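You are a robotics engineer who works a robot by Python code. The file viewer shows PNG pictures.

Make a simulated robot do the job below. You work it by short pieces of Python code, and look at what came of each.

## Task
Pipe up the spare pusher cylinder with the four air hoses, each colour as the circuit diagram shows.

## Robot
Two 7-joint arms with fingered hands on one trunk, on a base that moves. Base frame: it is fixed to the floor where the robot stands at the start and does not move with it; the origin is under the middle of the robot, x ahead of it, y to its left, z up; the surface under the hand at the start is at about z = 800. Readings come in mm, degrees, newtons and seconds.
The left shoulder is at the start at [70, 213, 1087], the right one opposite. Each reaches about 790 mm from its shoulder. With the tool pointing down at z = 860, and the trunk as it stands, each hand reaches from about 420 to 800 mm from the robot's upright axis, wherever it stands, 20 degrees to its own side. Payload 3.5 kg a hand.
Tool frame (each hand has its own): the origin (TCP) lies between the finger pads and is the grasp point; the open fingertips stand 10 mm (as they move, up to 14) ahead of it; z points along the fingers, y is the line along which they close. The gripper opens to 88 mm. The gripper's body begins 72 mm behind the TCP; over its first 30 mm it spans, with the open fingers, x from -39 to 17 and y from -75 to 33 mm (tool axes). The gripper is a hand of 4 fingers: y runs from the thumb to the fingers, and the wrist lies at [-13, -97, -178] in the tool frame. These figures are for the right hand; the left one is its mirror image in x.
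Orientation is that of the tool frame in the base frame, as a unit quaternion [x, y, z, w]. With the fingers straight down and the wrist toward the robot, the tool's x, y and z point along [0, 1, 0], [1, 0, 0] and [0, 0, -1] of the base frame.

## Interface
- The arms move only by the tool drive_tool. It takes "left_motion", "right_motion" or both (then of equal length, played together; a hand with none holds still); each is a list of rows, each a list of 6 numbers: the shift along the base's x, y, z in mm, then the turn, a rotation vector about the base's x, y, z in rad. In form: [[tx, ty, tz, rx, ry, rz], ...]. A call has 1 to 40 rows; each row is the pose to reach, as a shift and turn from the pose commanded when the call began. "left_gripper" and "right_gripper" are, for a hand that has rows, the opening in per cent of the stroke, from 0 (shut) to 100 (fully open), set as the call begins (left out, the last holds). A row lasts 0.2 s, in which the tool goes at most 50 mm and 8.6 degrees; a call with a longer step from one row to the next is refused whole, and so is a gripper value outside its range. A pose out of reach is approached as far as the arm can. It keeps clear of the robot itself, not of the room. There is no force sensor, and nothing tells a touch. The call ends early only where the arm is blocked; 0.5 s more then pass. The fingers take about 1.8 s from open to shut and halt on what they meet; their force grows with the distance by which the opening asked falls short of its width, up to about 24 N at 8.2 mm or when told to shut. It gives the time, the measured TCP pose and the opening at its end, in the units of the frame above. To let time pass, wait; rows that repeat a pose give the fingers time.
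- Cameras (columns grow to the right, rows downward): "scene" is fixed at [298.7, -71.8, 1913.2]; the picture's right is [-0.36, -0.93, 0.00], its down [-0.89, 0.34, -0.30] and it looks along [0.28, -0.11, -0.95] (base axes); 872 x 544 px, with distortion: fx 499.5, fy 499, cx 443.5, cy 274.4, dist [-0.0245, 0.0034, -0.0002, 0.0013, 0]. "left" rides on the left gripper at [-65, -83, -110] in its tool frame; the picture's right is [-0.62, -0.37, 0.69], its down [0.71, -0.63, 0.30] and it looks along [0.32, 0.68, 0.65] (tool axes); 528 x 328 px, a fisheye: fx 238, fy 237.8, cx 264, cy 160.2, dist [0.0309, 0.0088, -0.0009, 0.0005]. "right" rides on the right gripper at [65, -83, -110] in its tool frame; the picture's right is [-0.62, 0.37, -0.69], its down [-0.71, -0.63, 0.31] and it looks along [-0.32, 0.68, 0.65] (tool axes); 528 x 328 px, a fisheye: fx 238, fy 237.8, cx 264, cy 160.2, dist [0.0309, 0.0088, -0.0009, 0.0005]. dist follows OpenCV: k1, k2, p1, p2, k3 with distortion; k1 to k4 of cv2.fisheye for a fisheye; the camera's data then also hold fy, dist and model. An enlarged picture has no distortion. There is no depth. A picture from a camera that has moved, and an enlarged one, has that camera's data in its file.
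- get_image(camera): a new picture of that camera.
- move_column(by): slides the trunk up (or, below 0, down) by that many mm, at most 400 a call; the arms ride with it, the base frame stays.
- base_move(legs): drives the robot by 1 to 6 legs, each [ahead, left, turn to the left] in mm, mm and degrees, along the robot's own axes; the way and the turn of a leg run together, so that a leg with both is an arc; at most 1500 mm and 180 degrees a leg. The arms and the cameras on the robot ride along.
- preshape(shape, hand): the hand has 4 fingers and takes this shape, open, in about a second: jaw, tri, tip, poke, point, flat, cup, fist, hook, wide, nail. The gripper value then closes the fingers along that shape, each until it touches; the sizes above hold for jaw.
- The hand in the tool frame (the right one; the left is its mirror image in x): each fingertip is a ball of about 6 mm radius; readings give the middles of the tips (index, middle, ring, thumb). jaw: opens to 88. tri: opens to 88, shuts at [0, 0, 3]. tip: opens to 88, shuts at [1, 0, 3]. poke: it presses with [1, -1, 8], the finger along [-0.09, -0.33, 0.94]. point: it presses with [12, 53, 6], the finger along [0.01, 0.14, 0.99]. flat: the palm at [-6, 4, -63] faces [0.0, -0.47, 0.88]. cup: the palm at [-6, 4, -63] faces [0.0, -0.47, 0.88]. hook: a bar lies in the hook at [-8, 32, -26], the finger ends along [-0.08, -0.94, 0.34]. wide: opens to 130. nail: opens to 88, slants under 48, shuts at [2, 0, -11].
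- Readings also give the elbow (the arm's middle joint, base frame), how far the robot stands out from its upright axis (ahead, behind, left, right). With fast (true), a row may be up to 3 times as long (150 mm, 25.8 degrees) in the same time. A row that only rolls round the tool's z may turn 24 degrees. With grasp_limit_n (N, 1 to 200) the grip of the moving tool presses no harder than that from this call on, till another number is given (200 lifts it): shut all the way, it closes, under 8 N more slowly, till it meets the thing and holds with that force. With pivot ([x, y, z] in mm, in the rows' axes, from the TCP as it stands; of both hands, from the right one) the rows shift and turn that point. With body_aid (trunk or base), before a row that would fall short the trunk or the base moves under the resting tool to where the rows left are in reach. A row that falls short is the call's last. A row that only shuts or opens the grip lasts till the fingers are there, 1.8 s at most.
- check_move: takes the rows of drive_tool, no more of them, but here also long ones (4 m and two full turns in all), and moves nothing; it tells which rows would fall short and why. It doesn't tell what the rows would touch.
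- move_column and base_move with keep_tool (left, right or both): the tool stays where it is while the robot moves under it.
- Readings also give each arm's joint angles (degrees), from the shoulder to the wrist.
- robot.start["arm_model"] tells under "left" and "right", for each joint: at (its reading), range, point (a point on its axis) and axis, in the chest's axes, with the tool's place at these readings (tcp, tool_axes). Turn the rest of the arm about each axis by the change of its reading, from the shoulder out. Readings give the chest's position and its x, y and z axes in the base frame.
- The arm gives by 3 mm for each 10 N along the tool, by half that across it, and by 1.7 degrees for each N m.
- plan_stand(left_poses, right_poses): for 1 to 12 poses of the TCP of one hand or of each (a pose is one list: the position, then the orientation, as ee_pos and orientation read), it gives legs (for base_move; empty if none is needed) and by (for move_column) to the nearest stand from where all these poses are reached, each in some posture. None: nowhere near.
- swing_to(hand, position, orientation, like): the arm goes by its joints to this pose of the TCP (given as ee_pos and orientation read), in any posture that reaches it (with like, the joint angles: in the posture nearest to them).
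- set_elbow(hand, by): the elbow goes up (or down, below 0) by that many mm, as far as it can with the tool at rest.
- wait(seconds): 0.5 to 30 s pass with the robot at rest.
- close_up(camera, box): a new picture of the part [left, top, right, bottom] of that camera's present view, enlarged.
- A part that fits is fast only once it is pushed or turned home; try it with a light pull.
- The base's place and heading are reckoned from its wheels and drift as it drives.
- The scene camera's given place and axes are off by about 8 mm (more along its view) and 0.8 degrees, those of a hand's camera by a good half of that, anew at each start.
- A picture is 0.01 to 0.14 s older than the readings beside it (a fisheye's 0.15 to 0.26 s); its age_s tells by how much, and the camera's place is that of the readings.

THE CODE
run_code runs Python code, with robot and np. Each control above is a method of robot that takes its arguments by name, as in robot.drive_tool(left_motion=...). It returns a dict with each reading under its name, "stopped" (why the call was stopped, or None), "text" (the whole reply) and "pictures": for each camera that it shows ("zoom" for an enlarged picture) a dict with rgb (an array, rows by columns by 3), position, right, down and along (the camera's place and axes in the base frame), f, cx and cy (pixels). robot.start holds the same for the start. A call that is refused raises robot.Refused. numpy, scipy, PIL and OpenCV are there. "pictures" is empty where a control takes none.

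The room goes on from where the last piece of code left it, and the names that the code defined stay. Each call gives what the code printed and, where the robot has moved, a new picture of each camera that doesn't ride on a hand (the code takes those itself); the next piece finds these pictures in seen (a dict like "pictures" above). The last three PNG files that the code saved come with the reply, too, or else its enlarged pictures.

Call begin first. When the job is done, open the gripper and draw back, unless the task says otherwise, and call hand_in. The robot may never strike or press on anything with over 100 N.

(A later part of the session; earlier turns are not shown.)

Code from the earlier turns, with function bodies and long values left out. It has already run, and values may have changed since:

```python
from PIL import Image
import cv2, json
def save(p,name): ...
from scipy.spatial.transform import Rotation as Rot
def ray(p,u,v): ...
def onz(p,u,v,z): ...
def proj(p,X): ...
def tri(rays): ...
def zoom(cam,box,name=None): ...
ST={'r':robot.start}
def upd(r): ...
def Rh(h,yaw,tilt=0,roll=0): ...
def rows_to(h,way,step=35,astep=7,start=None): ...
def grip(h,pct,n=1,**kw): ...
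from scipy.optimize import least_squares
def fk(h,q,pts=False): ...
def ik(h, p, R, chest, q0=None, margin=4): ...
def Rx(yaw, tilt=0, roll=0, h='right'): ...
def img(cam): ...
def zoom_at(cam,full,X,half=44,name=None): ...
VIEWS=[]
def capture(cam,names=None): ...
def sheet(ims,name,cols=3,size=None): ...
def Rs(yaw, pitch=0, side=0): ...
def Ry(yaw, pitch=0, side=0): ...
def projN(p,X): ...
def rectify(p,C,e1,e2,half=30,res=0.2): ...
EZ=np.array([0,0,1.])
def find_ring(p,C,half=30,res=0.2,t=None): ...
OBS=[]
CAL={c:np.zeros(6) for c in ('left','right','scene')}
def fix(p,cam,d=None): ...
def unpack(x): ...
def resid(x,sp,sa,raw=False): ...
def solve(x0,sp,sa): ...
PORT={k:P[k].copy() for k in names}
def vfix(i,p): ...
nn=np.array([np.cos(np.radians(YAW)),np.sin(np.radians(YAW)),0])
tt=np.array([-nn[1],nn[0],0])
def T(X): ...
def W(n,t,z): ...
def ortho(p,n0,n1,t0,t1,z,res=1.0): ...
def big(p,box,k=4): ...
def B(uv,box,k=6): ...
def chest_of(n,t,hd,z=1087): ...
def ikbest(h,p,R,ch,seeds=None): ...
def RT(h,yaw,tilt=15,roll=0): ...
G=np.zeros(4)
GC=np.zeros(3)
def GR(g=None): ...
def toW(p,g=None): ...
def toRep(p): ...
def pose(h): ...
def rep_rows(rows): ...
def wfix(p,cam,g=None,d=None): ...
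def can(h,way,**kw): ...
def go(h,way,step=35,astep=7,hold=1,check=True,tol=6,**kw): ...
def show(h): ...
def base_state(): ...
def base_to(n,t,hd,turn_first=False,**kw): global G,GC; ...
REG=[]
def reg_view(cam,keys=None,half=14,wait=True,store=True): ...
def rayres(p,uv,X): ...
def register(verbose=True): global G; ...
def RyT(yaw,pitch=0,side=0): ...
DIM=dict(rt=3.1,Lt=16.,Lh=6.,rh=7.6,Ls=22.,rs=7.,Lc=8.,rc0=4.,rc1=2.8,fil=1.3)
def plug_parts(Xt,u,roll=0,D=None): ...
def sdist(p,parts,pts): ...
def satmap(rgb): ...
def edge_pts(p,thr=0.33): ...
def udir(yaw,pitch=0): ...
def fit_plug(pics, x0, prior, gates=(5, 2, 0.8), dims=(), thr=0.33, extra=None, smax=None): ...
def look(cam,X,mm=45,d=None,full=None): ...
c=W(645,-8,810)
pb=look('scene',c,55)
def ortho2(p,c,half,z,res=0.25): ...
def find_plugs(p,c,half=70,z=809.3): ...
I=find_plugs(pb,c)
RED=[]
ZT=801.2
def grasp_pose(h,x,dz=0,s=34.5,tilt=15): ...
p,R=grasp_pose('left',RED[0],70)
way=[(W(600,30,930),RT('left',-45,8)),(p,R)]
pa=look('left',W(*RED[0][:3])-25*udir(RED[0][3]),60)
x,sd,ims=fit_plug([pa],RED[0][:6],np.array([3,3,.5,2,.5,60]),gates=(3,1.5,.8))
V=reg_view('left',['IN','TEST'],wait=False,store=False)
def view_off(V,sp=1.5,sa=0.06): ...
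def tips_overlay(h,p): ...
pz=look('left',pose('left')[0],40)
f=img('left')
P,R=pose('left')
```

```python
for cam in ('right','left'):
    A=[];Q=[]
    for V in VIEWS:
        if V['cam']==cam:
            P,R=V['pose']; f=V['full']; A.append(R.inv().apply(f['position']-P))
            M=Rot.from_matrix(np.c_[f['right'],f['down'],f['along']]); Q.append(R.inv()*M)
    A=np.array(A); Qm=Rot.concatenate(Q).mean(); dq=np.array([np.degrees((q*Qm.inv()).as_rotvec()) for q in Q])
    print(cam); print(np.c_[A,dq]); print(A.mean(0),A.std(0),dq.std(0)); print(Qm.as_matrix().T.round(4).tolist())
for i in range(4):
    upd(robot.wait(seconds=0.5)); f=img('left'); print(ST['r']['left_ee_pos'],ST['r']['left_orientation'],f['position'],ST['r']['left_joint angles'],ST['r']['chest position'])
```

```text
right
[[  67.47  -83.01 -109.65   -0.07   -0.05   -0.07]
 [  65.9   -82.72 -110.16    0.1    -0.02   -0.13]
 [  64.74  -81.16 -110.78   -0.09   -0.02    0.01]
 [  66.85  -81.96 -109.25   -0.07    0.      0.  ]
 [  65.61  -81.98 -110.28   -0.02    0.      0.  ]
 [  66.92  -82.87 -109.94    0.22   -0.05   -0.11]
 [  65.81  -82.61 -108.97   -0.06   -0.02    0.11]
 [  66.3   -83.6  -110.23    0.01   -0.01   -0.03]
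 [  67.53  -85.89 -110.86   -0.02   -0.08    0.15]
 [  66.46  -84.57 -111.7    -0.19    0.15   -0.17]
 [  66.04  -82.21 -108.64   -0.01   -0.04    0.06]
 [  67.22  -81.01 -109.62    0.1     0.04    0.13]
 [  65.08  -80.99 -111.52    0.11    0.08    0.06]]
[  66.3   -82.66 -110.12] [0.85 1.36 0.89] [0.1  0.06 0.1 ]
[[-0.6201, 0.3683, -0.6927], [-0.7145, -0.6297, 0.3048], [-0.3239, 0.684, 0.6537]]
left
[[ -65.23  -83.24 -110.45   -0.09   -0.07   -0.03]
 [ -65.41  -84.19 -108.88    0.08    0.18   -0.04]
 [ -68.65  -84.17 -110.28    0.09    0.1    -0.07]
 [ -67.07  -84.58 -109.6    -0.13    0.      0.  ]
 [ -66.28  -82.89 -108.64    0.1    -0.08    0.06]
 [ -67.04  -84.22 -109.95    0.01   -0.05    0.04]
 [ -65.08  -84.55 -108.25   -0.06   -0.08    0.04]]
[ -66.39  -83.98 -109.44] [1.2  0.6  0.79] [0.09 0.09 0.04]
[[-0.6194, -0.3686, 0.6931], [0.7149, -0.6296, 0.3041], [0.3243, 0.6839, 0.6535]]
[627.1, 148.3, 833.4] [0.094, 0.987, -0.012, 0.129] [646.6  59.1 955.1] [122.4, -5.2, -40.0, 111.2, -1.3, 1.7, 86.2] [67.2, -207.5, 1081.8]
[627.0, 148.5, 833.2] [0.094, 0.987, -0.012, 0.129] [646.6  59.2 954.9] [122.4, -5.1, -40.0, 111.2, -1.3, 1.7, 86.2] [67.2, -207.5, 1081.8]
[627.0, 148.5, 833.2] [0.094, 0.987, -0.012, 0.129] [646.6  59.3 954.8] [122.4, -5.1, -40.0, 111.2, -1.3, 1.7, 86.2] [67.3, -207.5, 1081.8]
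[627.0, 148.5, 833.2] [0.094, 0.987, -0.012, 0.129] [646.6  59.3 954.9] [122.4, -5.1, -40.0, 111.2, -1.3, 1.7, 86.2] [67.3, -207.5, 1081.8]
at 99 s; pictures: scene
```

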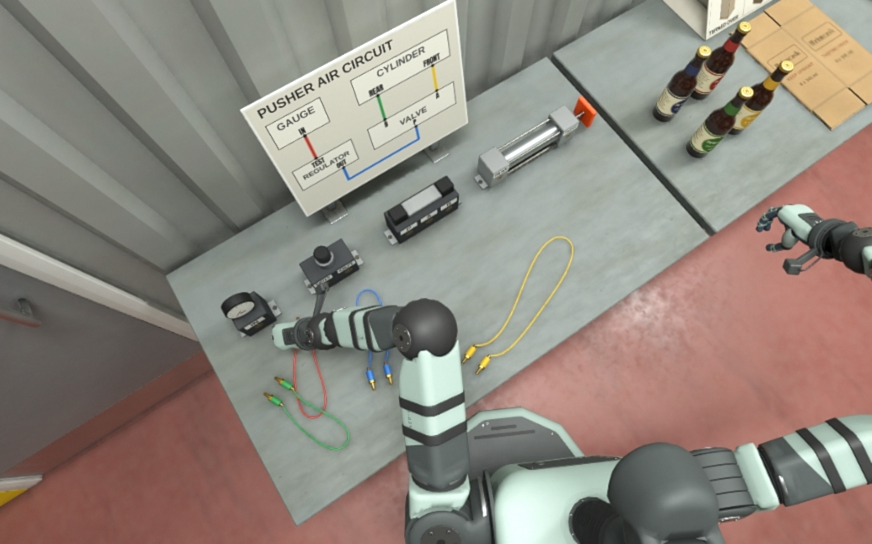

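```python
SESS={0:dict(GC=np.zeros(3),G=np.zeros(4)),1:dict(GC=GC.copy(),G=G.copy())}; CUR=1
ALLV=[]
for i,V_ in enumerate(VIEWS):
    if V_['cam']!='scene': ALLV.append(dict(cam=V_['cam'],full=V_['full'],obs=[(k,V_['z'][k],uv) for j,k,uv in OBS if j==i],s=0))
for V_ in REG+[V]: V_['s']=1; ALLV.append(V_)
def prep(V):
    if 'n' not in V:
        V['n']=np.array([[(uv[0]-z['cx'])/z['f'],(uv[1]-z['cy'])/z['f'],1] for k,z,uv in V['obs']]); V['n']/=np.linalg.norm(V['n'],axis=1)[:,None]
        V['X']=np.array([PORT[k] for k,z,uv in V['obs']]); f=V['full']
        U,_,Vt=np.linalg.svd(np.c_[f['right'],f['down'],f['along']]); V['M']=U@Vt
def vres(V,cal,g,gc):
    Rg=Rot.from_euler('z',g[0],degrees=True).as_matrix()
    o=Rg@(V['full']['position']+V['M']@cal[:3]-gc)+gc+g[1:]; M=Rg@V['M']@Rot.from_rotvec(np.radians(cal[3:])).as_matrix()
    w=(V['X']-o)@M; return (w[:,:2]-V['n'][:,:2]/V['n'][:,2:]*w[:,2:]).ravel()*np.repeat(V['n'][:,2],2)
SP=np.array([.7,.7,.7,.05,.05,.05])
def calibrate(verbose=True):
    global G
    ids=sorted(SESS)
    x=np.r_[CAL['left'],CAL['right'],np.concatenate([SESS[i]['G'] for i in ids])]
    for V in ALLV: prep(V)
    for it in range(3):
        H=np.zeros((len(x),)*2); b=np.zeros(len(x)); chi=0; nd=0
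        for V in ALLV:
            ic=0 if V['cam']=='left' else 6; ig=12+4*ids.index(V['s']); idx=np.r_[ic:ic+6,ig:ig+4]; y=x[idx]; gc=SESS[V['s']]['GC']
            r=vres(V,y[:6],y[6:],gc); J=np.array([(vres(V,(y+e)[:6],(y+e)[6:],gc)-r)/1e-3 for e in 1e-3*np.eye(10)]).T
            Ci=np.linalg.inv(J[:,:6]@np.diag(SP**2)@J[:,:6].T+0.08**2*np.eye(len(r)))
            H[np.ix_(idx,idx)]+=J.T@Ci@J; b[idx]+=J.T@Ci@r; chi+=r@Ci@r; nd+=len(r); V['d']=-np.diag(SP**2)@J[:,:6].T@Ci@r
        pr=np.r_[[5,5,5,.5,.5,.5]*2,np.tile([3,50,50,1.5],len(ids))]; H+=np.diag(1/pr**2); b+=x/pr**2
        for j in range(1,len(ids)):
            a,c=15,15+4*j; w=1/0.3**2; H[a,a]+=w;H[c,c]+=w;H[a,c]-=w;H[c,a]-=w; b[a]+=w*(x[a]-x[c]); b[c]-=w*(x[a]-x[c])
        x=x-np.linalg.solve(H,b)
    sd=np.sqrt(np.diag(np.linalg.inv(H))); CAL['left']=x[:6].copy(); CAL['right']=x[6:12].copy()
    for j,i in enumerate(ids): SESS[i]['G']=x[12+4*j:16+4*j].copy()
    G=SESS[CUR]['G'].copy()
    if verbose: print('chi',round(chi),nd,'L',x[:6],sd[:3],'R',x[6:12],sd[6:9],'G0',SESS[0]['G'],'G',G,sd[-4:],'last d',ALLV[-1]['d'])
calibrate()
MOUNT={'right':(np.array([66.3,-83.1,-109.9]),np.array([[-0.6198,0.3684,-0.6929],[-0.7147,-0.6297,0.3045],[-0.3241,0.684,0.6536]]).T),
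       'left':(np.array([-66.3,-83.1,-109.9]),np.array([[-0.6198,-0.3684,0.6929],[0.7147,-0.6297,0.3045],[0.3241,0.684,0.6536]]).T)}
def tool_from_cam(h,p):
    # p: world-fixed picture of this hand's camera
    c,M=MOUNT[h]; ct=c+M@CAL[h][:3]; Mt=M@Rot.from_rotvec(np.radians(CAL[h][3:])).as_matrix()
    R=Rot.from_matrix(np.c_[p['right'],p['down'],p['along']]@Mt.T); return p['position']-R.apply(ct),R
def tips_overlay(h,p,tips=None):
    P,R=tool_from_cam(h,p); im=p['rgb'].copy()
    for f in tips or ST['r'][h+'_fingertips']:
        X=P+R.apply(f); w=X-p['position']; w/=np.linalg.norm(w); e1=np.cross(w,EZ); e1/=np.linalg.norm(e1); e2=np.cross(w,e1)
        a=np.linspace(0,2*np.pi,40)[:,None]; q=projN(p,X+6*(np.cos(a)*e1+np.sin(a)*e2))
        cv2.polylines(im,[np.round(q*16).astype(np.int32)],True,(255,255,0),1,cv2.LINE_AA,4)
    return im
pz=look('left',pose('left')[0],40); pr_=look('right',pose('right')[0],40)
sheet([cv2.resize(tips_overlay(h,p,[[7*s,19.4,3.5],[-7*s,19.4,3.2],[0,-19.4,2.2]]),None,fx=1.5,fy=1.5) for h,p,s in (('left',pz,-1),('right',pr_,1))],'a.png',2)
print(view_off(V))
```

```text
Traceback (most recent call last):
  File "code30", line 37, in <module>
    calibrate()
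    ~~~~~~~~~^^
  File "code30", line 21, in calibrate
    for V in ALLV: prep(V)
                   ~~~~^^^
  File "code30", line 9, in prep
    V['n']=np.array([[(uv[0]-z['cx'])/z['f'],(uv[1]-z['cy'])/z['f'],1] for k,z,uv in V['obs']]); V['n']/=np.linalg.norm(V['n'],axis=1)[:,None]
                                                                                     ~^^^^^^^
KeyError: 'obs'
at 99 s; pictures: none, as the robot has not moved
```

```python
ALLV.pop()
V=reg_view('left',['IN','TEST'],wait=False,store=False); V['s']=1; ALLV.append(V)
calibrate()
MOUNT={'right':(np.array([66.3,-83.1,-109.9]),np.array([[-0.6198,0.3684,-0.6929],[-0.7147,-0.6297,0.3045],[-0.3241,0.684,0.6536]]).T),
       'left':(np.array([-66.3,-83.1,-109.9]),np.array([[-0.6198,-0.3684,0.6929],[0.7147,-0.6297,0.3045],[0.3241,0.684,0.6536]]).T)}
def tool_from_cam(h,p):
    c,M=MOUNT[h]; ct=c+M@CAL[h][:3]; Mt=M@Rot.from_rotvec(np.radians(CAL[h][3:])).as_matrix()
    R=Rot.from_matrix(np.c_[p['right'],p['down'],p['along']]@Mt.T); return p['position']-R.apply(ct),R
def tips_overlay(h,p,tips=None):
    P,R=tool_from_cam(h,p); im=p['rgb'].copy()
    for f in tips or ST['r'][h+'_fingertips']:
        X=P+R.apply(f); w=X-p['position']; w/=np.linalg.norm(w); e1=np.cross(w,EZ); e1/=np.linalg.norm(e1); e2=np.cross(w,e1)
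        a=np.linspace(0,2*np.pi,40)[:,None]; q=projN(p,X+6*(np.cos(a)*e1+np.sin(a)*e2))
        cv2.polylines(im,[np.round(q*16).astype(np.int32)],True,(255,255,0),1,cv2.LINE_AA,4)
    return im
pz=look('left',pose('left')[0],40); pr_=look('right',pose('right')[0],40)
sheet([cv2.resize(tips_overlay(h,p,[[7*s,19.4,3.5],[-7*s,19.4,3.2],[0,-19.4,2.2]]),None,fx=1.5,fy=1.5) for h,p,s in (('left',pz,-1),('right',pr_,1))],'a.png',2)
print(view_off(V))
```

```text
left sees ['IN', 'TEST']
chi 94 170 L [-2.95  3.51  3.3  -0.16 -0.44 -0.36] [0.6  0.45 0.49] R [-1.24  0.16  0.19 -0.01  0.08  0.26] [0.57 0.47 0.48] G0 [-0.02  0.43  0.94  0.36] G [0.16 0.83 2.93 0.42] [0.06 0.5  0.71 0.65] last d [ 0.09 -1.49 -0.1  -0.01 -0.   -0.03]
(array([ 0.1 , -1.59, -0.09, -0.03, -0.  , -0.04]), array([1.33, 0.4 , 0.78]), np.float64(2.3291786969828325))
at 99 s; pictures: a.png
```

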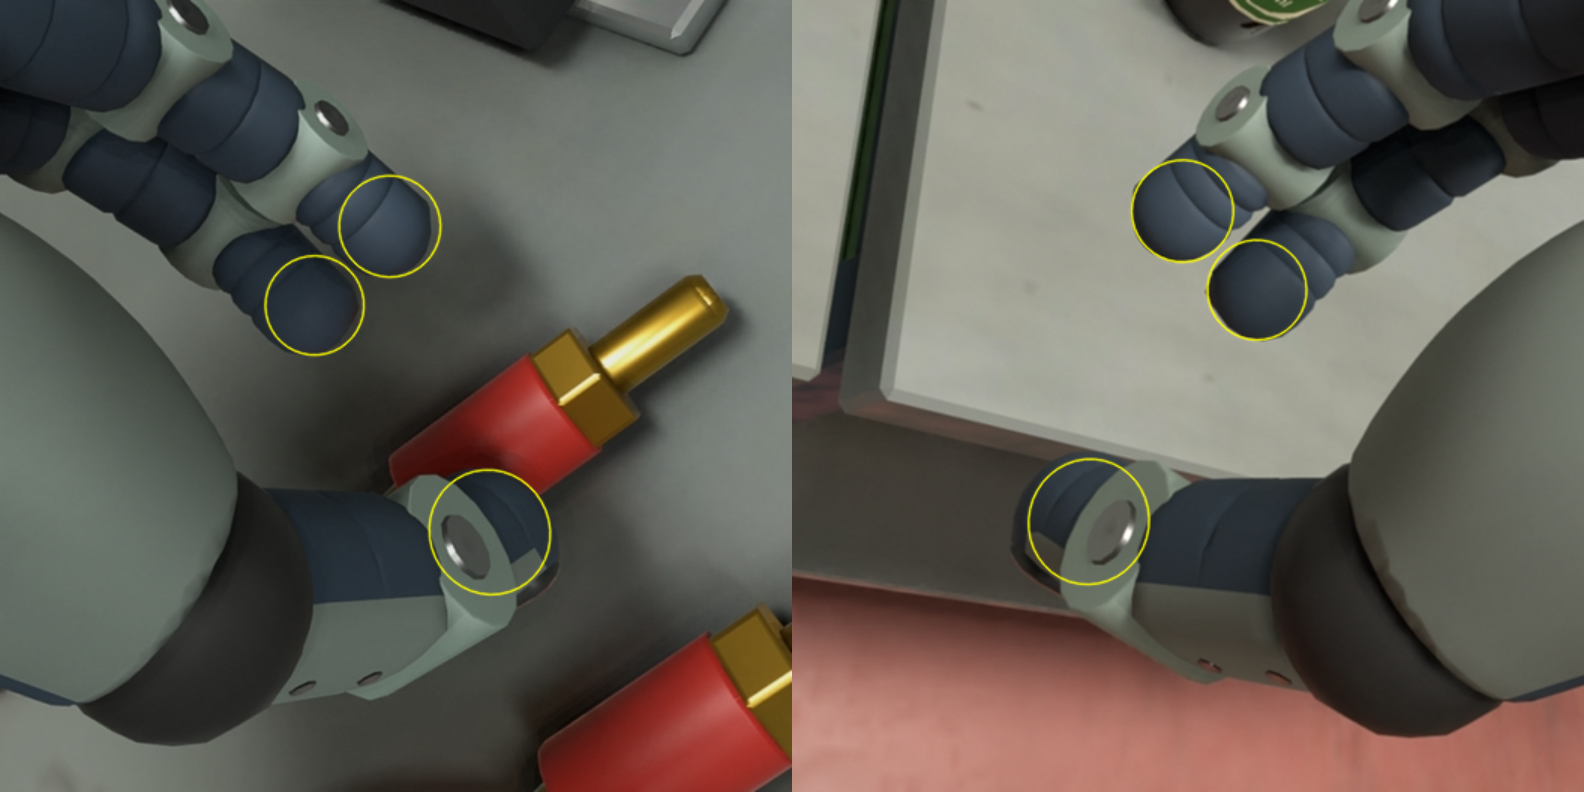

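```python
MOUNT['left']=(np.array([-66.8,-83.4,-109.35]),MOUNT['left'][1])
def shift(h,d,rv=(0,0,0),step=8,hold=1,astep=3,**kw):
    # relative to the commanded pose; d in table axes (n,t,z), rv world rotvec
    d=W(*d); rv=np.array(rv,float); n=max(1,int(np.ceil(max(np.linalg.norm(d)/step,np.degrees(np.linalg.norm(rv))/astep))))
    rows=[list(np.r_[d,rv]*i/n) for i in range(1,n+1)]; rows+=[rows[-1]]*hold
    r=upd(robot.drive_tool(**{h+'_motion':rep_rows(rows)},**kw))
    if r['stopped']: print('STOPPED',r['stopped'])
    return r
def own_view(h,keys=None):
    V=reg_view(h,keys,store=False)
    if V['obs']:
        d,off,c=view_off(V); print('view offset',off,round(c,1))
    else: d=np.zeros(6)
    V['d']=d; return V
def pre_grasp(h,x0,keys=None):
    V=own_view(h,keys)
    pa=look(h,W(*x0[:3])-25*udir(x0[3]),50,V['d'],V['full'])
    x0=np.array(x0[:6],float); x0[2]=ZT+7.2; x0[4]=0
    x,sd,ims=fit_plug([pa],x0,np.array([4,4,.5,4,.7,60]),gates=(4,2,.8))
    P,R=tool_from_cam(h,pa); p,Rg=grasp_pose(h,x)
    d=T(p-P); rv=(Rg*R.inv()).as_rotvec(); print('plug',x,'tool',T(P),'shift',d,'turn',np.degrees(T(rv)))
    pa['rgb']=ims[0]
    return x,d,rv,tips_overlay(h,pa)
x,d,rv,im=pre_grasp('left',RED[0],['IN','TEST'])
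shift('left',d+[0,0,3],rv,step=6)
x,d,rv,im2=pre_grasp('left',RED[0],['IN','TEST'])
sheet([im,im2],'a.png',2); show('left')
```

```text
left sees ['IN', 'TEST']
view offset [1.34 0.49 0.84] 2.2
plug [676.8   -0.37 808.51 -22.47   0.02  -0.43] tool [645.86  12.77 833.42] shift [ -0.94   0.05 -21.02] turn [-0.11 -0.08  0.79]
left sees ['IN', 'TEST']
view offset [1.46 0.22 1.86] 3.1
plug [676.79  -0.29 808.44 -22.92   0.33  -2.67] tool [646.25  13.26 815.92] shift [-1.23 -0.11 -3.52] turn [ 0.09  0.28 -0.6 ]
left T [646.78  12.57 815.12] yaw -22.3 tilt 15.3 roll 0.1 open 26.7 q [119.7, -4.3, -38.7, 110.0, 0.2, 2.9, 88.8] elb [ 416. -187. 1207.] None
at 101 s; pictures: scene, a.png
```

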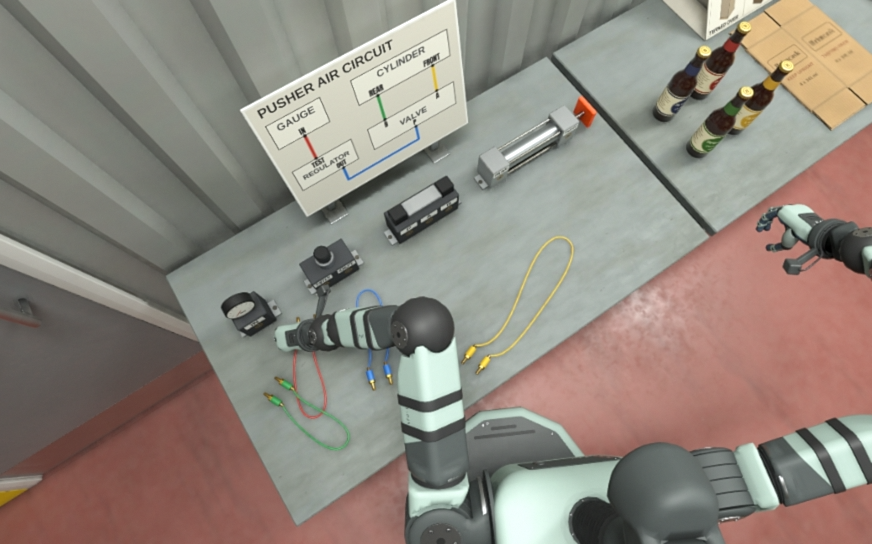

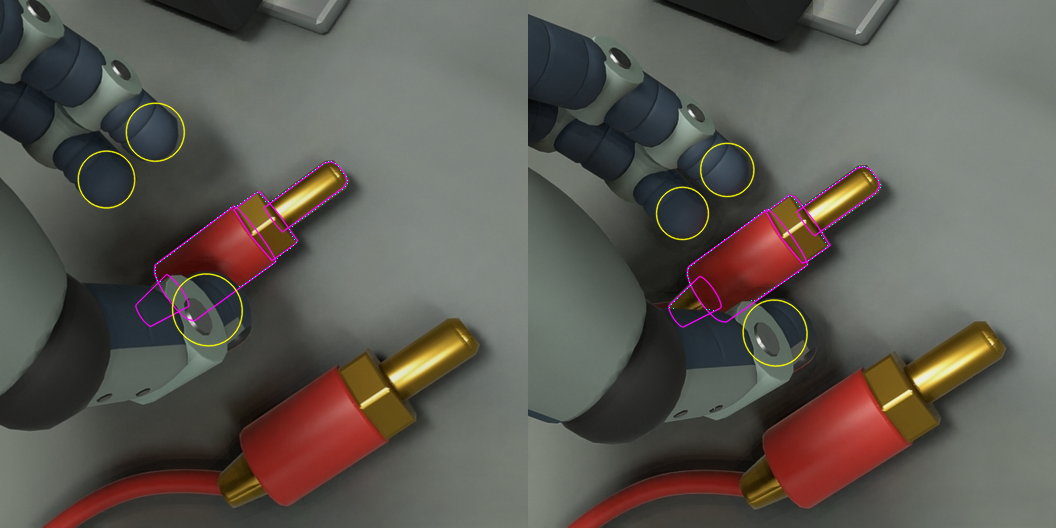

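```python
shift('left',d,step=3)
x,d,rv,im=pre_grasp('left',RED[0],['IN','TEST'])
r=grip('left',0,n=2); print(r['left_opening'],r['left_fingertips'])
upd(robot.wait(seconds=0.5)); print(ST['r']['left_opening'],ST['r']['left_fingertips'])
x,d,rv,im2=pre_grasp('left',x,['IN','TEST'])
sheet([cv2.resize(i,None,fx=1.4,fy=1.4) for i in (im,im2)],'a.png',2); show('left')
```

```text
left sees ['IN', 'TEST']
view offset [2.16 0.22 0.52] 3.1
plug [676.73  -0.43 808.55 -22.89   0.14  -1.24] tool [644.42  12.9  812.04] shift [0.53 0.09 0.36] turn [-0.08  0.43 -0.57]
7.6 [[-2.7, 9.9, 4.5], [8.3, 8.8, 3.5], [21.8, -5.8, -50.8], [0.9, -11.2, 2.3]]
5.5 [[-6.3, 8.1, 3.5], [6.9, 8.0, 1.4], [20.7, -6.6, -53.1], [-2.7, -11.2, 2.6]]
left sees ['IN', 'TEST']
view offset [2.3  0.   0.52] 5.5
plug [677.7   -3.13 808.51 -21.38  -0.58 -83.16] tool [644.8   11.77 812.47] shift [ 0.77 -2.32 -0.07] turn [0.03 0.58 0.97]
left T [645.57  11.71 813.12] yaw -22.4 tilt 15.3 roll 0.2 open 4.4 q [119.2, -4.4, -38.3, 110.1, 0.5, 3.5, 89.3] elb [ 419. -187. 1208.] None
at 105 s; pictures: scene, a.png
```

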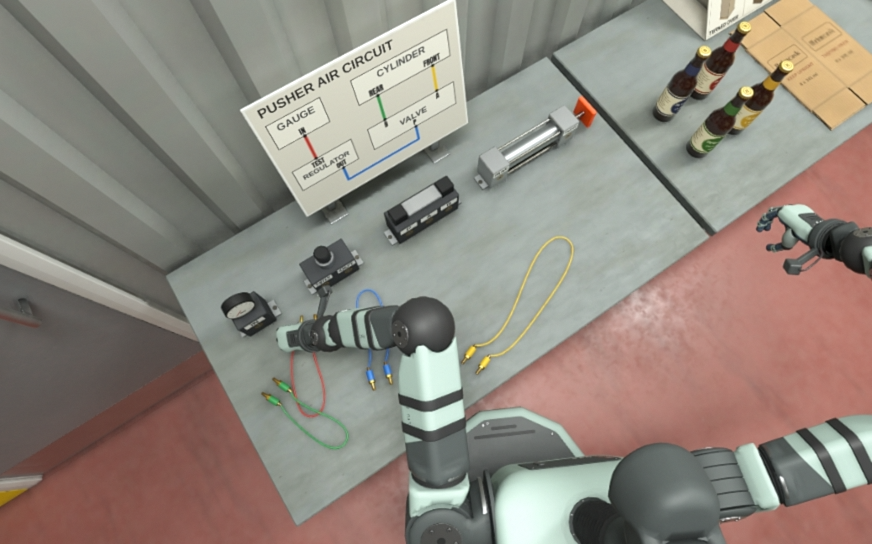

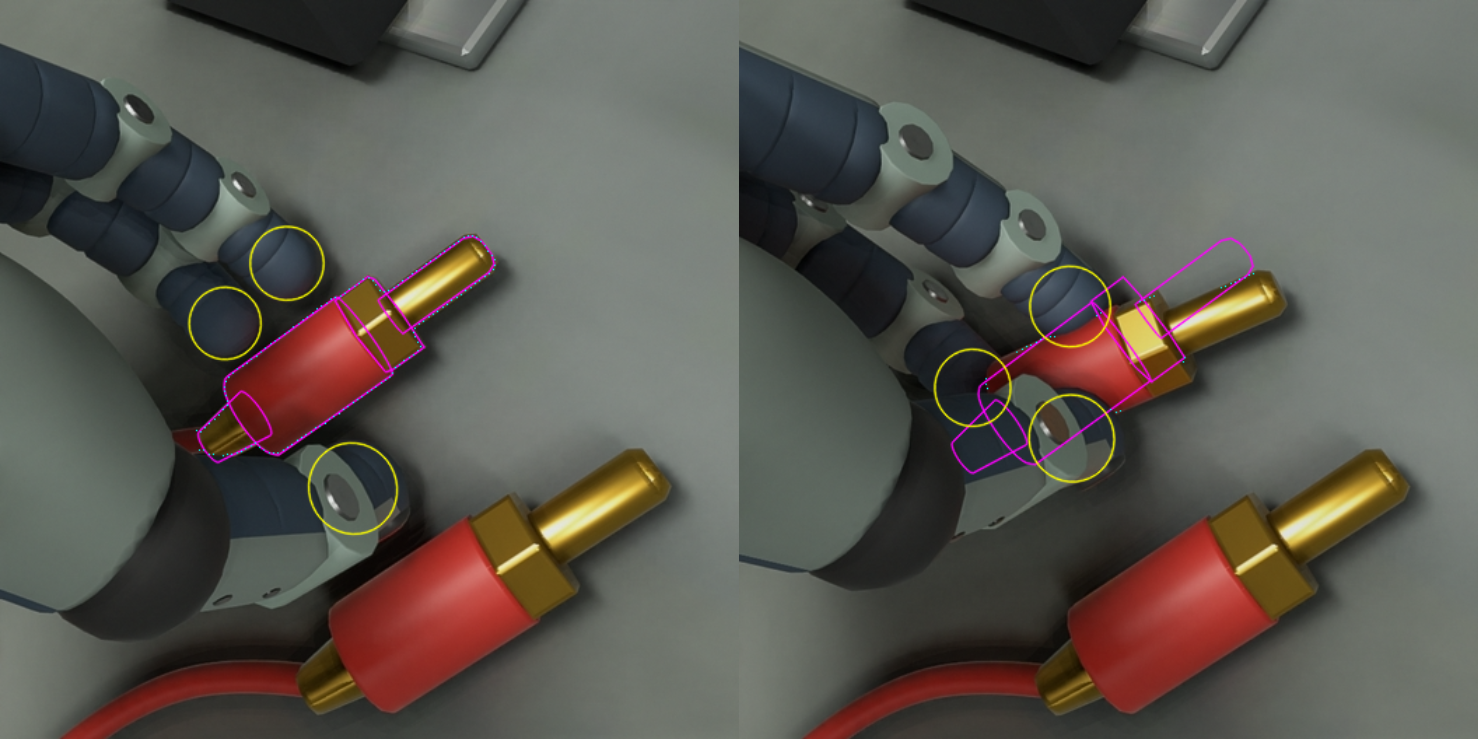

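```python
V=own_view('left',['IN','TEST']); print(ST['r']['left_opening'],ST['r']['left_fingertips'])
pa=look('left',W(655,8,810),35,V['d'],V['full']); pb=look('scene',W(655,8,810),40)
x,sd,ims=fit_plug([pa,pb],[676,-8,808.5,-32,0,30],np.array([5,5,5,10,10,60]),gates=(5,3,1.5,.8)); print(x,sd)
P,R=tool_from_cam('left',pa); print(T(P)); 
for f in ST['r']['left_fingertips']: print(T(P+R.apply(f)))
sheet([pa['rgb'],ims[0],pb['rgb'],ims[1]],'a.png',2)
```

```text
left sees ['IN', 'TEST']
view offset [ 2.63 -0.14  0.88] 3.6
4.4 [[-10.4, 5.8, 2.4], [12.7, 8.0, 1.5], [21.1, -3.6, -55.2], [-0.1, -10.9, 2.2]]
[675.1   -9.86 808.75 -34.42   0.8    5.12] [0.09 0.08 0.26 0.39 0.65 1.65]
[645.19  11.91 812.99]
[657.25  13.2  813.49]
[637.31  23.83 808.15]
[611.26  21.86 860.48]
[641.66   1.58 810.86]
at 106 s; pictures: scene, a.png
```

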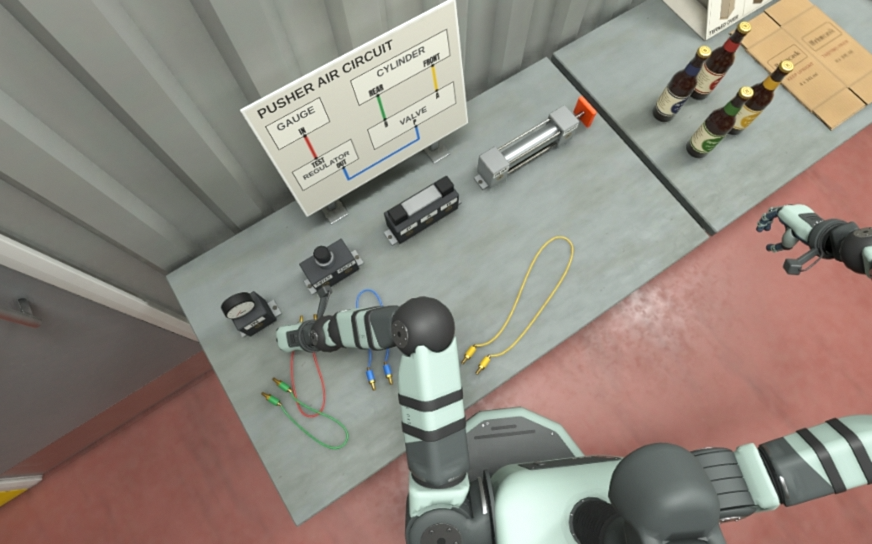

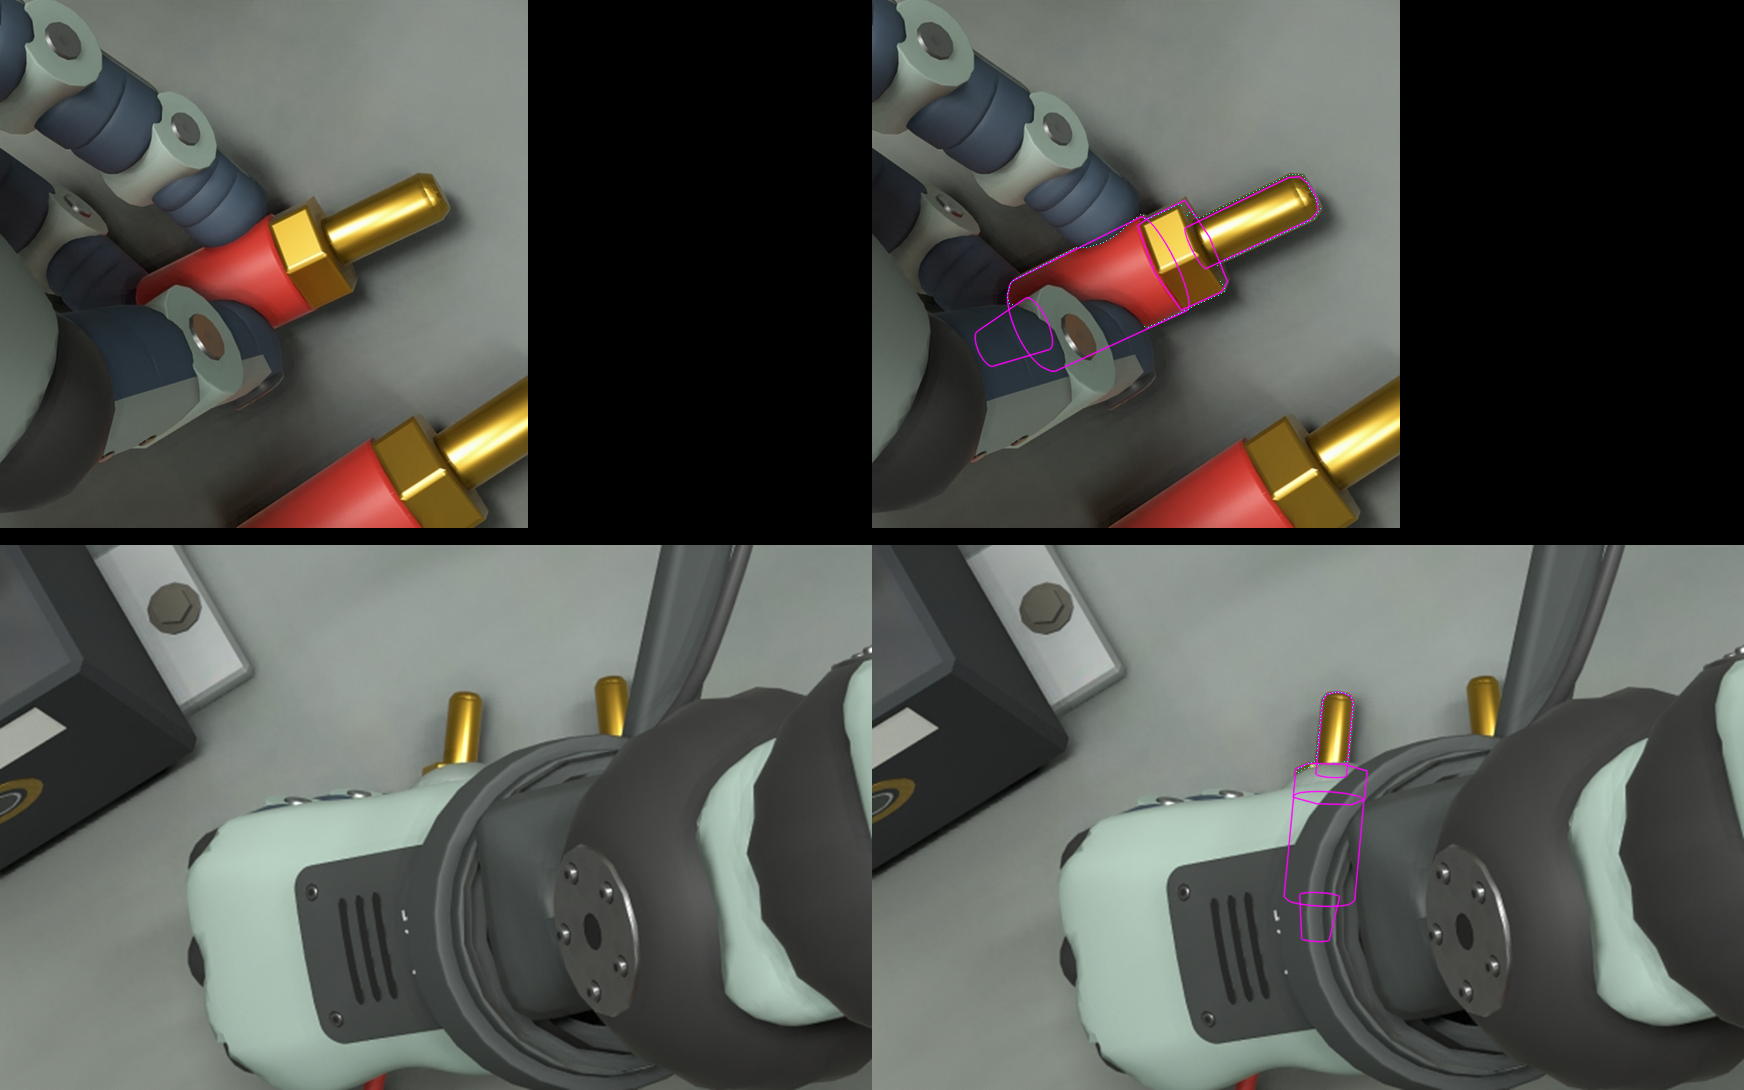

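```python
r=grip('left',30,n=2); print(r['left_opening'],r['left_fingertips'])
GS=32.0
def grasp_pose(h,x,dz=0,s=None,tilt=15):
    p=W(*x[:3])-(s or GS)*udir(x[3]); p[2]=ZT+11.2+dz
    return p,RT(h,x[3],tilt)
shift('left',[0,0,3])
x,d,rv,im=pre_grasp('left',x,['IN','TEST'])
shift('left',d+[0,0,3],rv)
x,d,rv,im2=pre_grasp('left',x,['IN','TEST'])
sheet([cv2.resize(i,None,fx=1.4,fy=1.4) for i in (im,im2)],'a.png',2); show('left')
```

```text
26.8 [[-6.1, 19.1, 4.2], [6.5, 20.4, 3.3], [22.4, -6.1, -45.4], [-0.7, -19.1, 3.1]]
left sees ['IN', 'TEST']
view offset [ 1.39 -0.4  -0.16] 1.3
plug [677.79  -6.49 808.63 -31.58   0.06  15.51] tool [644.    12.75 813.47] shift [ 6.53 -2.48 -1.07] turn [ 0.18  0.26 -9.24]
left sees ['IN', 'TEST']
view offset [ 1.7  -1.63  0.79] 5.9
plug [677.88  -6.29 808.5  -31.29   0.01  -6.37] tool [651.47  10.47 815.68] shift [-0.94 -0.14 -3.28] turn [-0.24  0.05  0.3 ]
left T [652.43  10.3  815.62] yaw -31.8 tilt 15.0 roll 0.3 open 25.9 q [119.3, -3.4, -41.0, 110.9, -4.6, 9.4, 79.8] elb [ 420. -180. 1209.] None
at 110 s; pictures: scene, a.png
```

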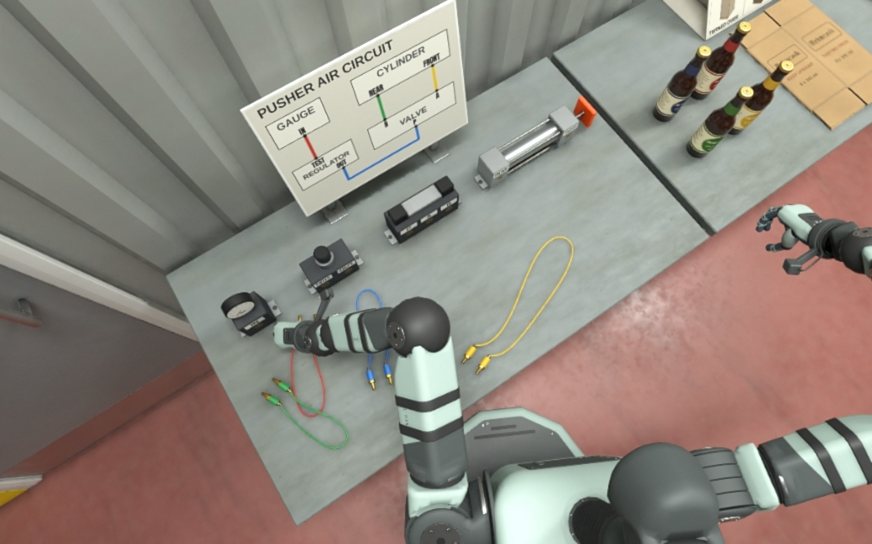

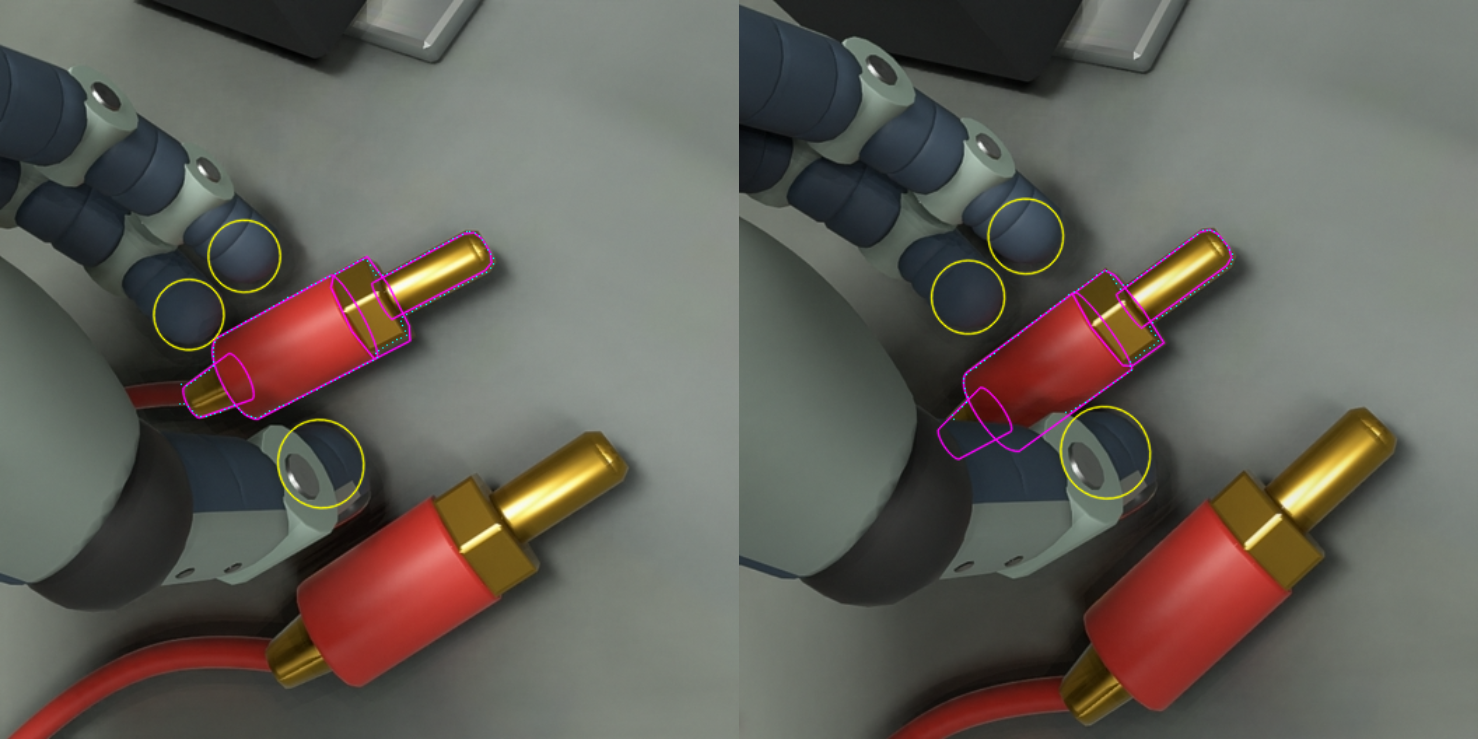

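```python
shift('left',d,step=3)
def fing(h): r=ST['r']; print(round(r['time_s'],1),r[h+'_opening'],r[h+'_fingertips'])
def held(h,x0=None,name=None,mm=35):
    # picture of the held plug, in this hand's camera
    P,R=pose(h); f=R.as_matrix()[:,0]*(1 if h=='right' else -1)
    return look(h,P+10*f,mm)
grip('left',0,n=2,grasp_limit_n=7); fing('left'); ims=[]
for i in range(3):
    upd(robot.wait(seconds=0.7)); fing('left'); p=held('left'); ims.append(tips_overlay('left',p))
sheet(ims,'a.png',3)
```

```text
112.6 9.3 [[-7.4, 9.4, 4.3], [7.8, 10.7, 2.7], [21.0, -5.8, -50.4], [0.4, -11.5, 1.3]]
113.3 9.4 [[-7.4, 9.4, 4.3], [7.8, 10.7, 2.7], [21.4, -5.0, -54.8], [0.4, -11.5, 1.3]]
114.0 9.4 [[-7.4, 9.4, 4.3], [7.8, 10.7, 2.7], [21.0, -3.4, -54.4], [0.4, -11.5, 1.3]]
114.7 9.4 [[-7.4, 9.4, 4.3], [7.8, 10.7, 2.7], [21.0, -3.4, -54.4], [0.4, -11.5, 1.3]]
at 115 s; pictures: scene, a.png
```

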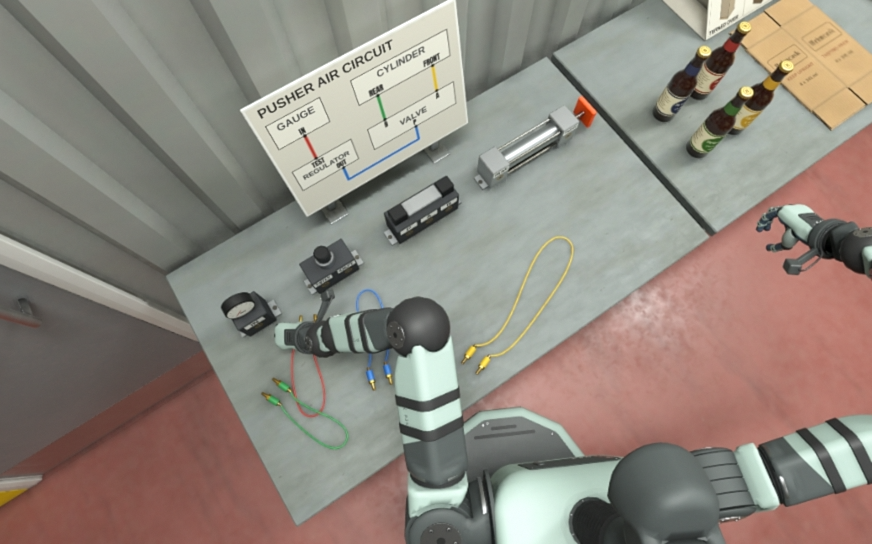

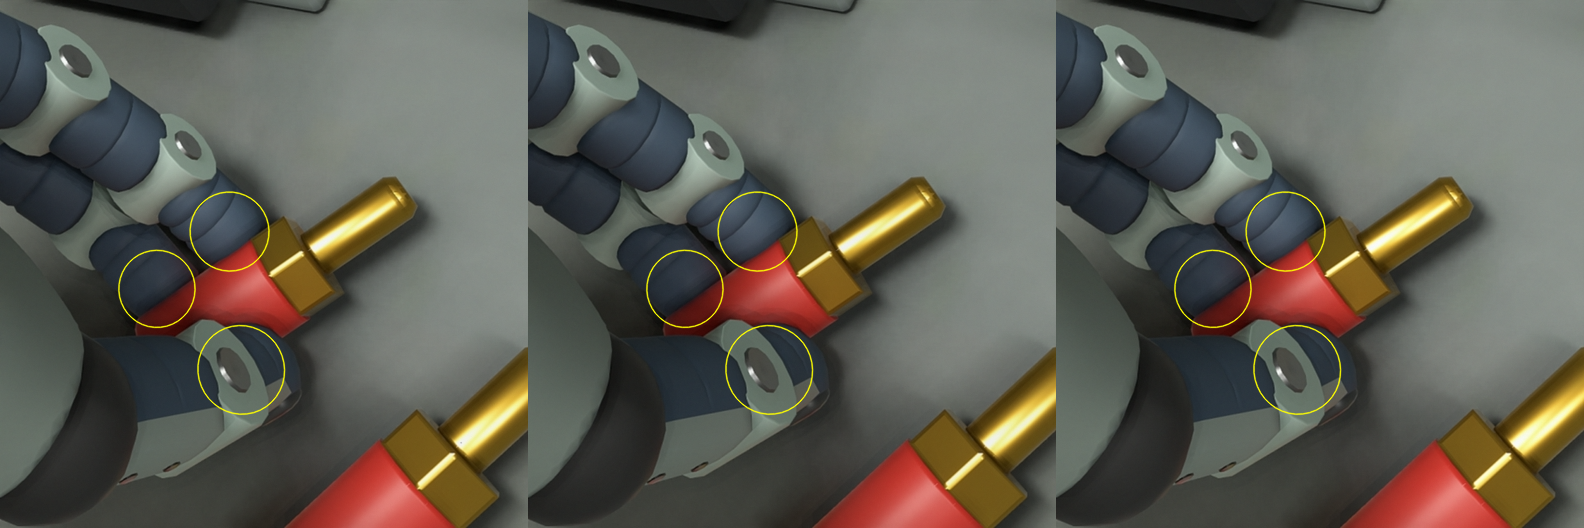

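```python
grip('left',0,n=2,grasp_limit_n=13); fing('left'); ims=[]
upd(robot.wait(seconds=1)); fing('left'); ims.append(tips_overlay('left',held('left')))
shift('left',[-4,0,15],step=4); fing('left'); upd(robot.wait(seconds=0.5)); ims.append(tips_overlay('left',held('left')))
shift('left',[-15,0,25],step=8); upd(robot.wait(seconds=1)); fing('left'); ims.append(tips_overlay('left',held('left')))
sheet(ims,'a.png',3); show('left')
```

```text
115.2 9.4 [[-7.9, 8.8, 3.1], [8.6, 10.3, 3.4], [21.0, -3.4, -54.4], [0.2, -10.6, 1.7]]
116.2 8.9 [[-7.9, 8.8, 3.1], [8.6, 10.3, 3.4], [21.0, -3.4, -54.4], [0.2, -10.6, 1.7]]
117.4 8.7 [[-7.9, 8.8, 3.1], [8.6, 10.3, 3.4], [21.0, -3.4, -54.4], [0.2, -10.6, 1.7]]
120.1 8.3 [[-6.8, 8.5, 4.0], [8.6, 10.3, 3.4], [21.0, -3.4, -54.4], [0.2, -10.6, 1.7]]
left T [631.35   8.09 851.22] yaw -31.7 tilt 15.1 roll 0.4 open 8.3 q [126.5, -6.2, -42.6, 117.7, -6.1, 8.7, 76.5] elb [ 395. -186. 1242.] None
at 120 s; pictures: scene, a.png
```

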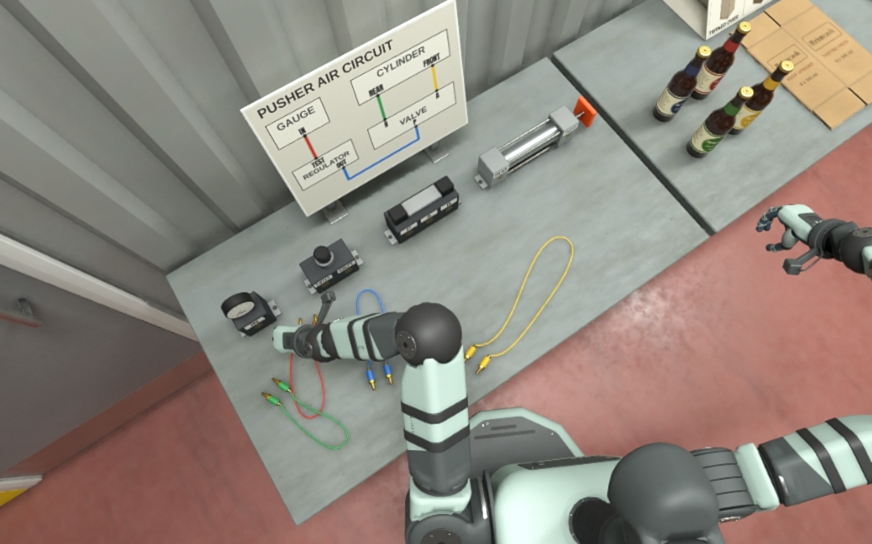

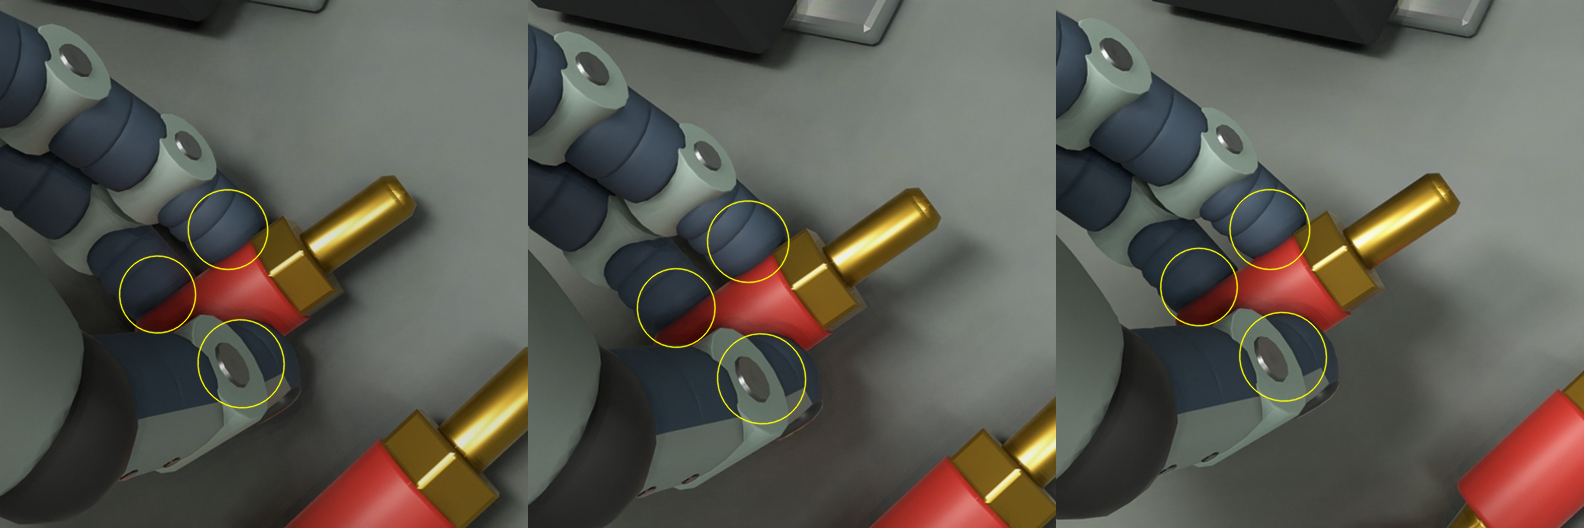

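```python
grip('left',0,n=1,grasp_limit_n=8)
def obs_pose(h,cam,target,pitch=30,dyaw=0):
    d=T(np.array(target)-cam); yaw=np.degrees(np.arctan2(d[1],d[0]))+dyaw
    R=RyT(yaw,pitch); return np.array(cam)-R.apply(MOUNT[h][0]),R
def ins_pose(h,k,gap,tilt=15):
    return PORT[k]-(gap+GS)*nn+3.8*EZ,RT(h,0,tilt)
way=[(W(625,45,852),RT('left',-10)),ins_pose('left','IN',25)]
print(can('left',way))
go('left',way,step=15,astep=4); show('left'); fing('left')
p,R=obs_pose('right',W(400,-230,925),PORT['IN'],30,0); print(T(p))
way=[(W(380,-600,1000),RyT(0,15)),(W(480,-330,930),RyT(30,25)),(p,R)]
print(can('right',way))
```

```text
every row is in reach
left T [640.66  77.62 846.72] yaw -0.2 tilt 14.9 roll -0.1 open 8.3 q [121.9, 0.4, -43.2, 104.6, 2.6, -14.5, 98.8] elb [ 423. -160. 1220.] None
123.3 8.3 [[-7.9, 9.7, 3.4], [8.6, 10.3, 3.4], [21.0, -3.4, -54.4], [0.0, -12.1, 2.8]]
[ 535.87 -184.81  871.37]
every row is in reach
at 123 s; pictures: scene
```

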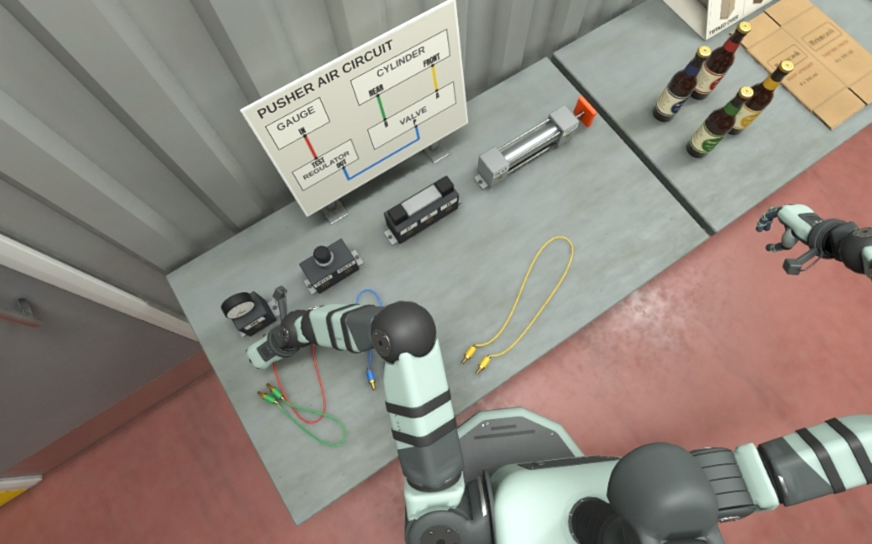

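```python
go('right',way); show('right')
def other(h): return 'right' if h=='left' else 'left'
def measure(h,k,x0=None,keys=None,mm=32,gates=(4,2,1,.6),obs=True):
    upd(robot.wait(seconds=0.5))
    P,R=pose(h); f=R.as_matrix()[:,0]*(1 if h=='right' else -1)
    pics=[];Vs=[]
    for cam in ([h,other(h)] if obs else [h]):
        V=reg_view(cam,keys,wait=False,store=False)
        if V['obs']:
            V['d'],off,c=view_off(V); print('  offset',off,round(c,1))
        else: V['d']=np.zeros(6)
        Vs.append(V); pics.append(look(cam,P+22*f,mm,V['d'],V['full']))
    P,R=tool_from_cam(h,pics[0]); f=R.as_matrix()[:,0]*(1 if h=='right' else -1); ft=T(f); yaw=np.degrees(np.arctan2(ft[1],ft[0]))
    if x0 is None: x0=np.r_[T(P+GS*udir(yaw)-3.8*EZ),yaw,0,0]
    x,sd,ims=fit_plug(pics,np.array(x0,float),np.array([4,4,4,8,8,60]),gates=gates)
    print('tip-port',x[:3]-T(PORT[k]),'yaw,pitch',x[3:5],'sd',sd[:5],'tool',T(P))
    return x,pics,ims,Vs
x,pics,ims,Vs=measure('left','IN',keys=['IN','TEST','OUT'])
sheet([p['rgb'] for p in pics]+[Vs[0]['full']['rgb']]+ims+[Vs[1]['full']['rgb']],'a.png',3)
```

```text
right T [ 537.74 -184.56  871.52] yaw 135.8 tilt 0.1 roll 30.4 open 25.9 q [98.2, -4.9, 60.9, 86.5, -3.2, 12.3, -73.6] elb [ 261. -526. 1111.] None
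left sees []
right sees ['IN', 'OUT']
  offset [-1.35  1.07 -0.78] 2.6
tip-port [-23.73   0.03  -0.24] yaw,pitch [-1.36 -0.15] sd [0.08 0.1  0.08 0.21 0.13] tool [638.27  78.83 845.53]
at 129 s; pictures: scene, a.png
```

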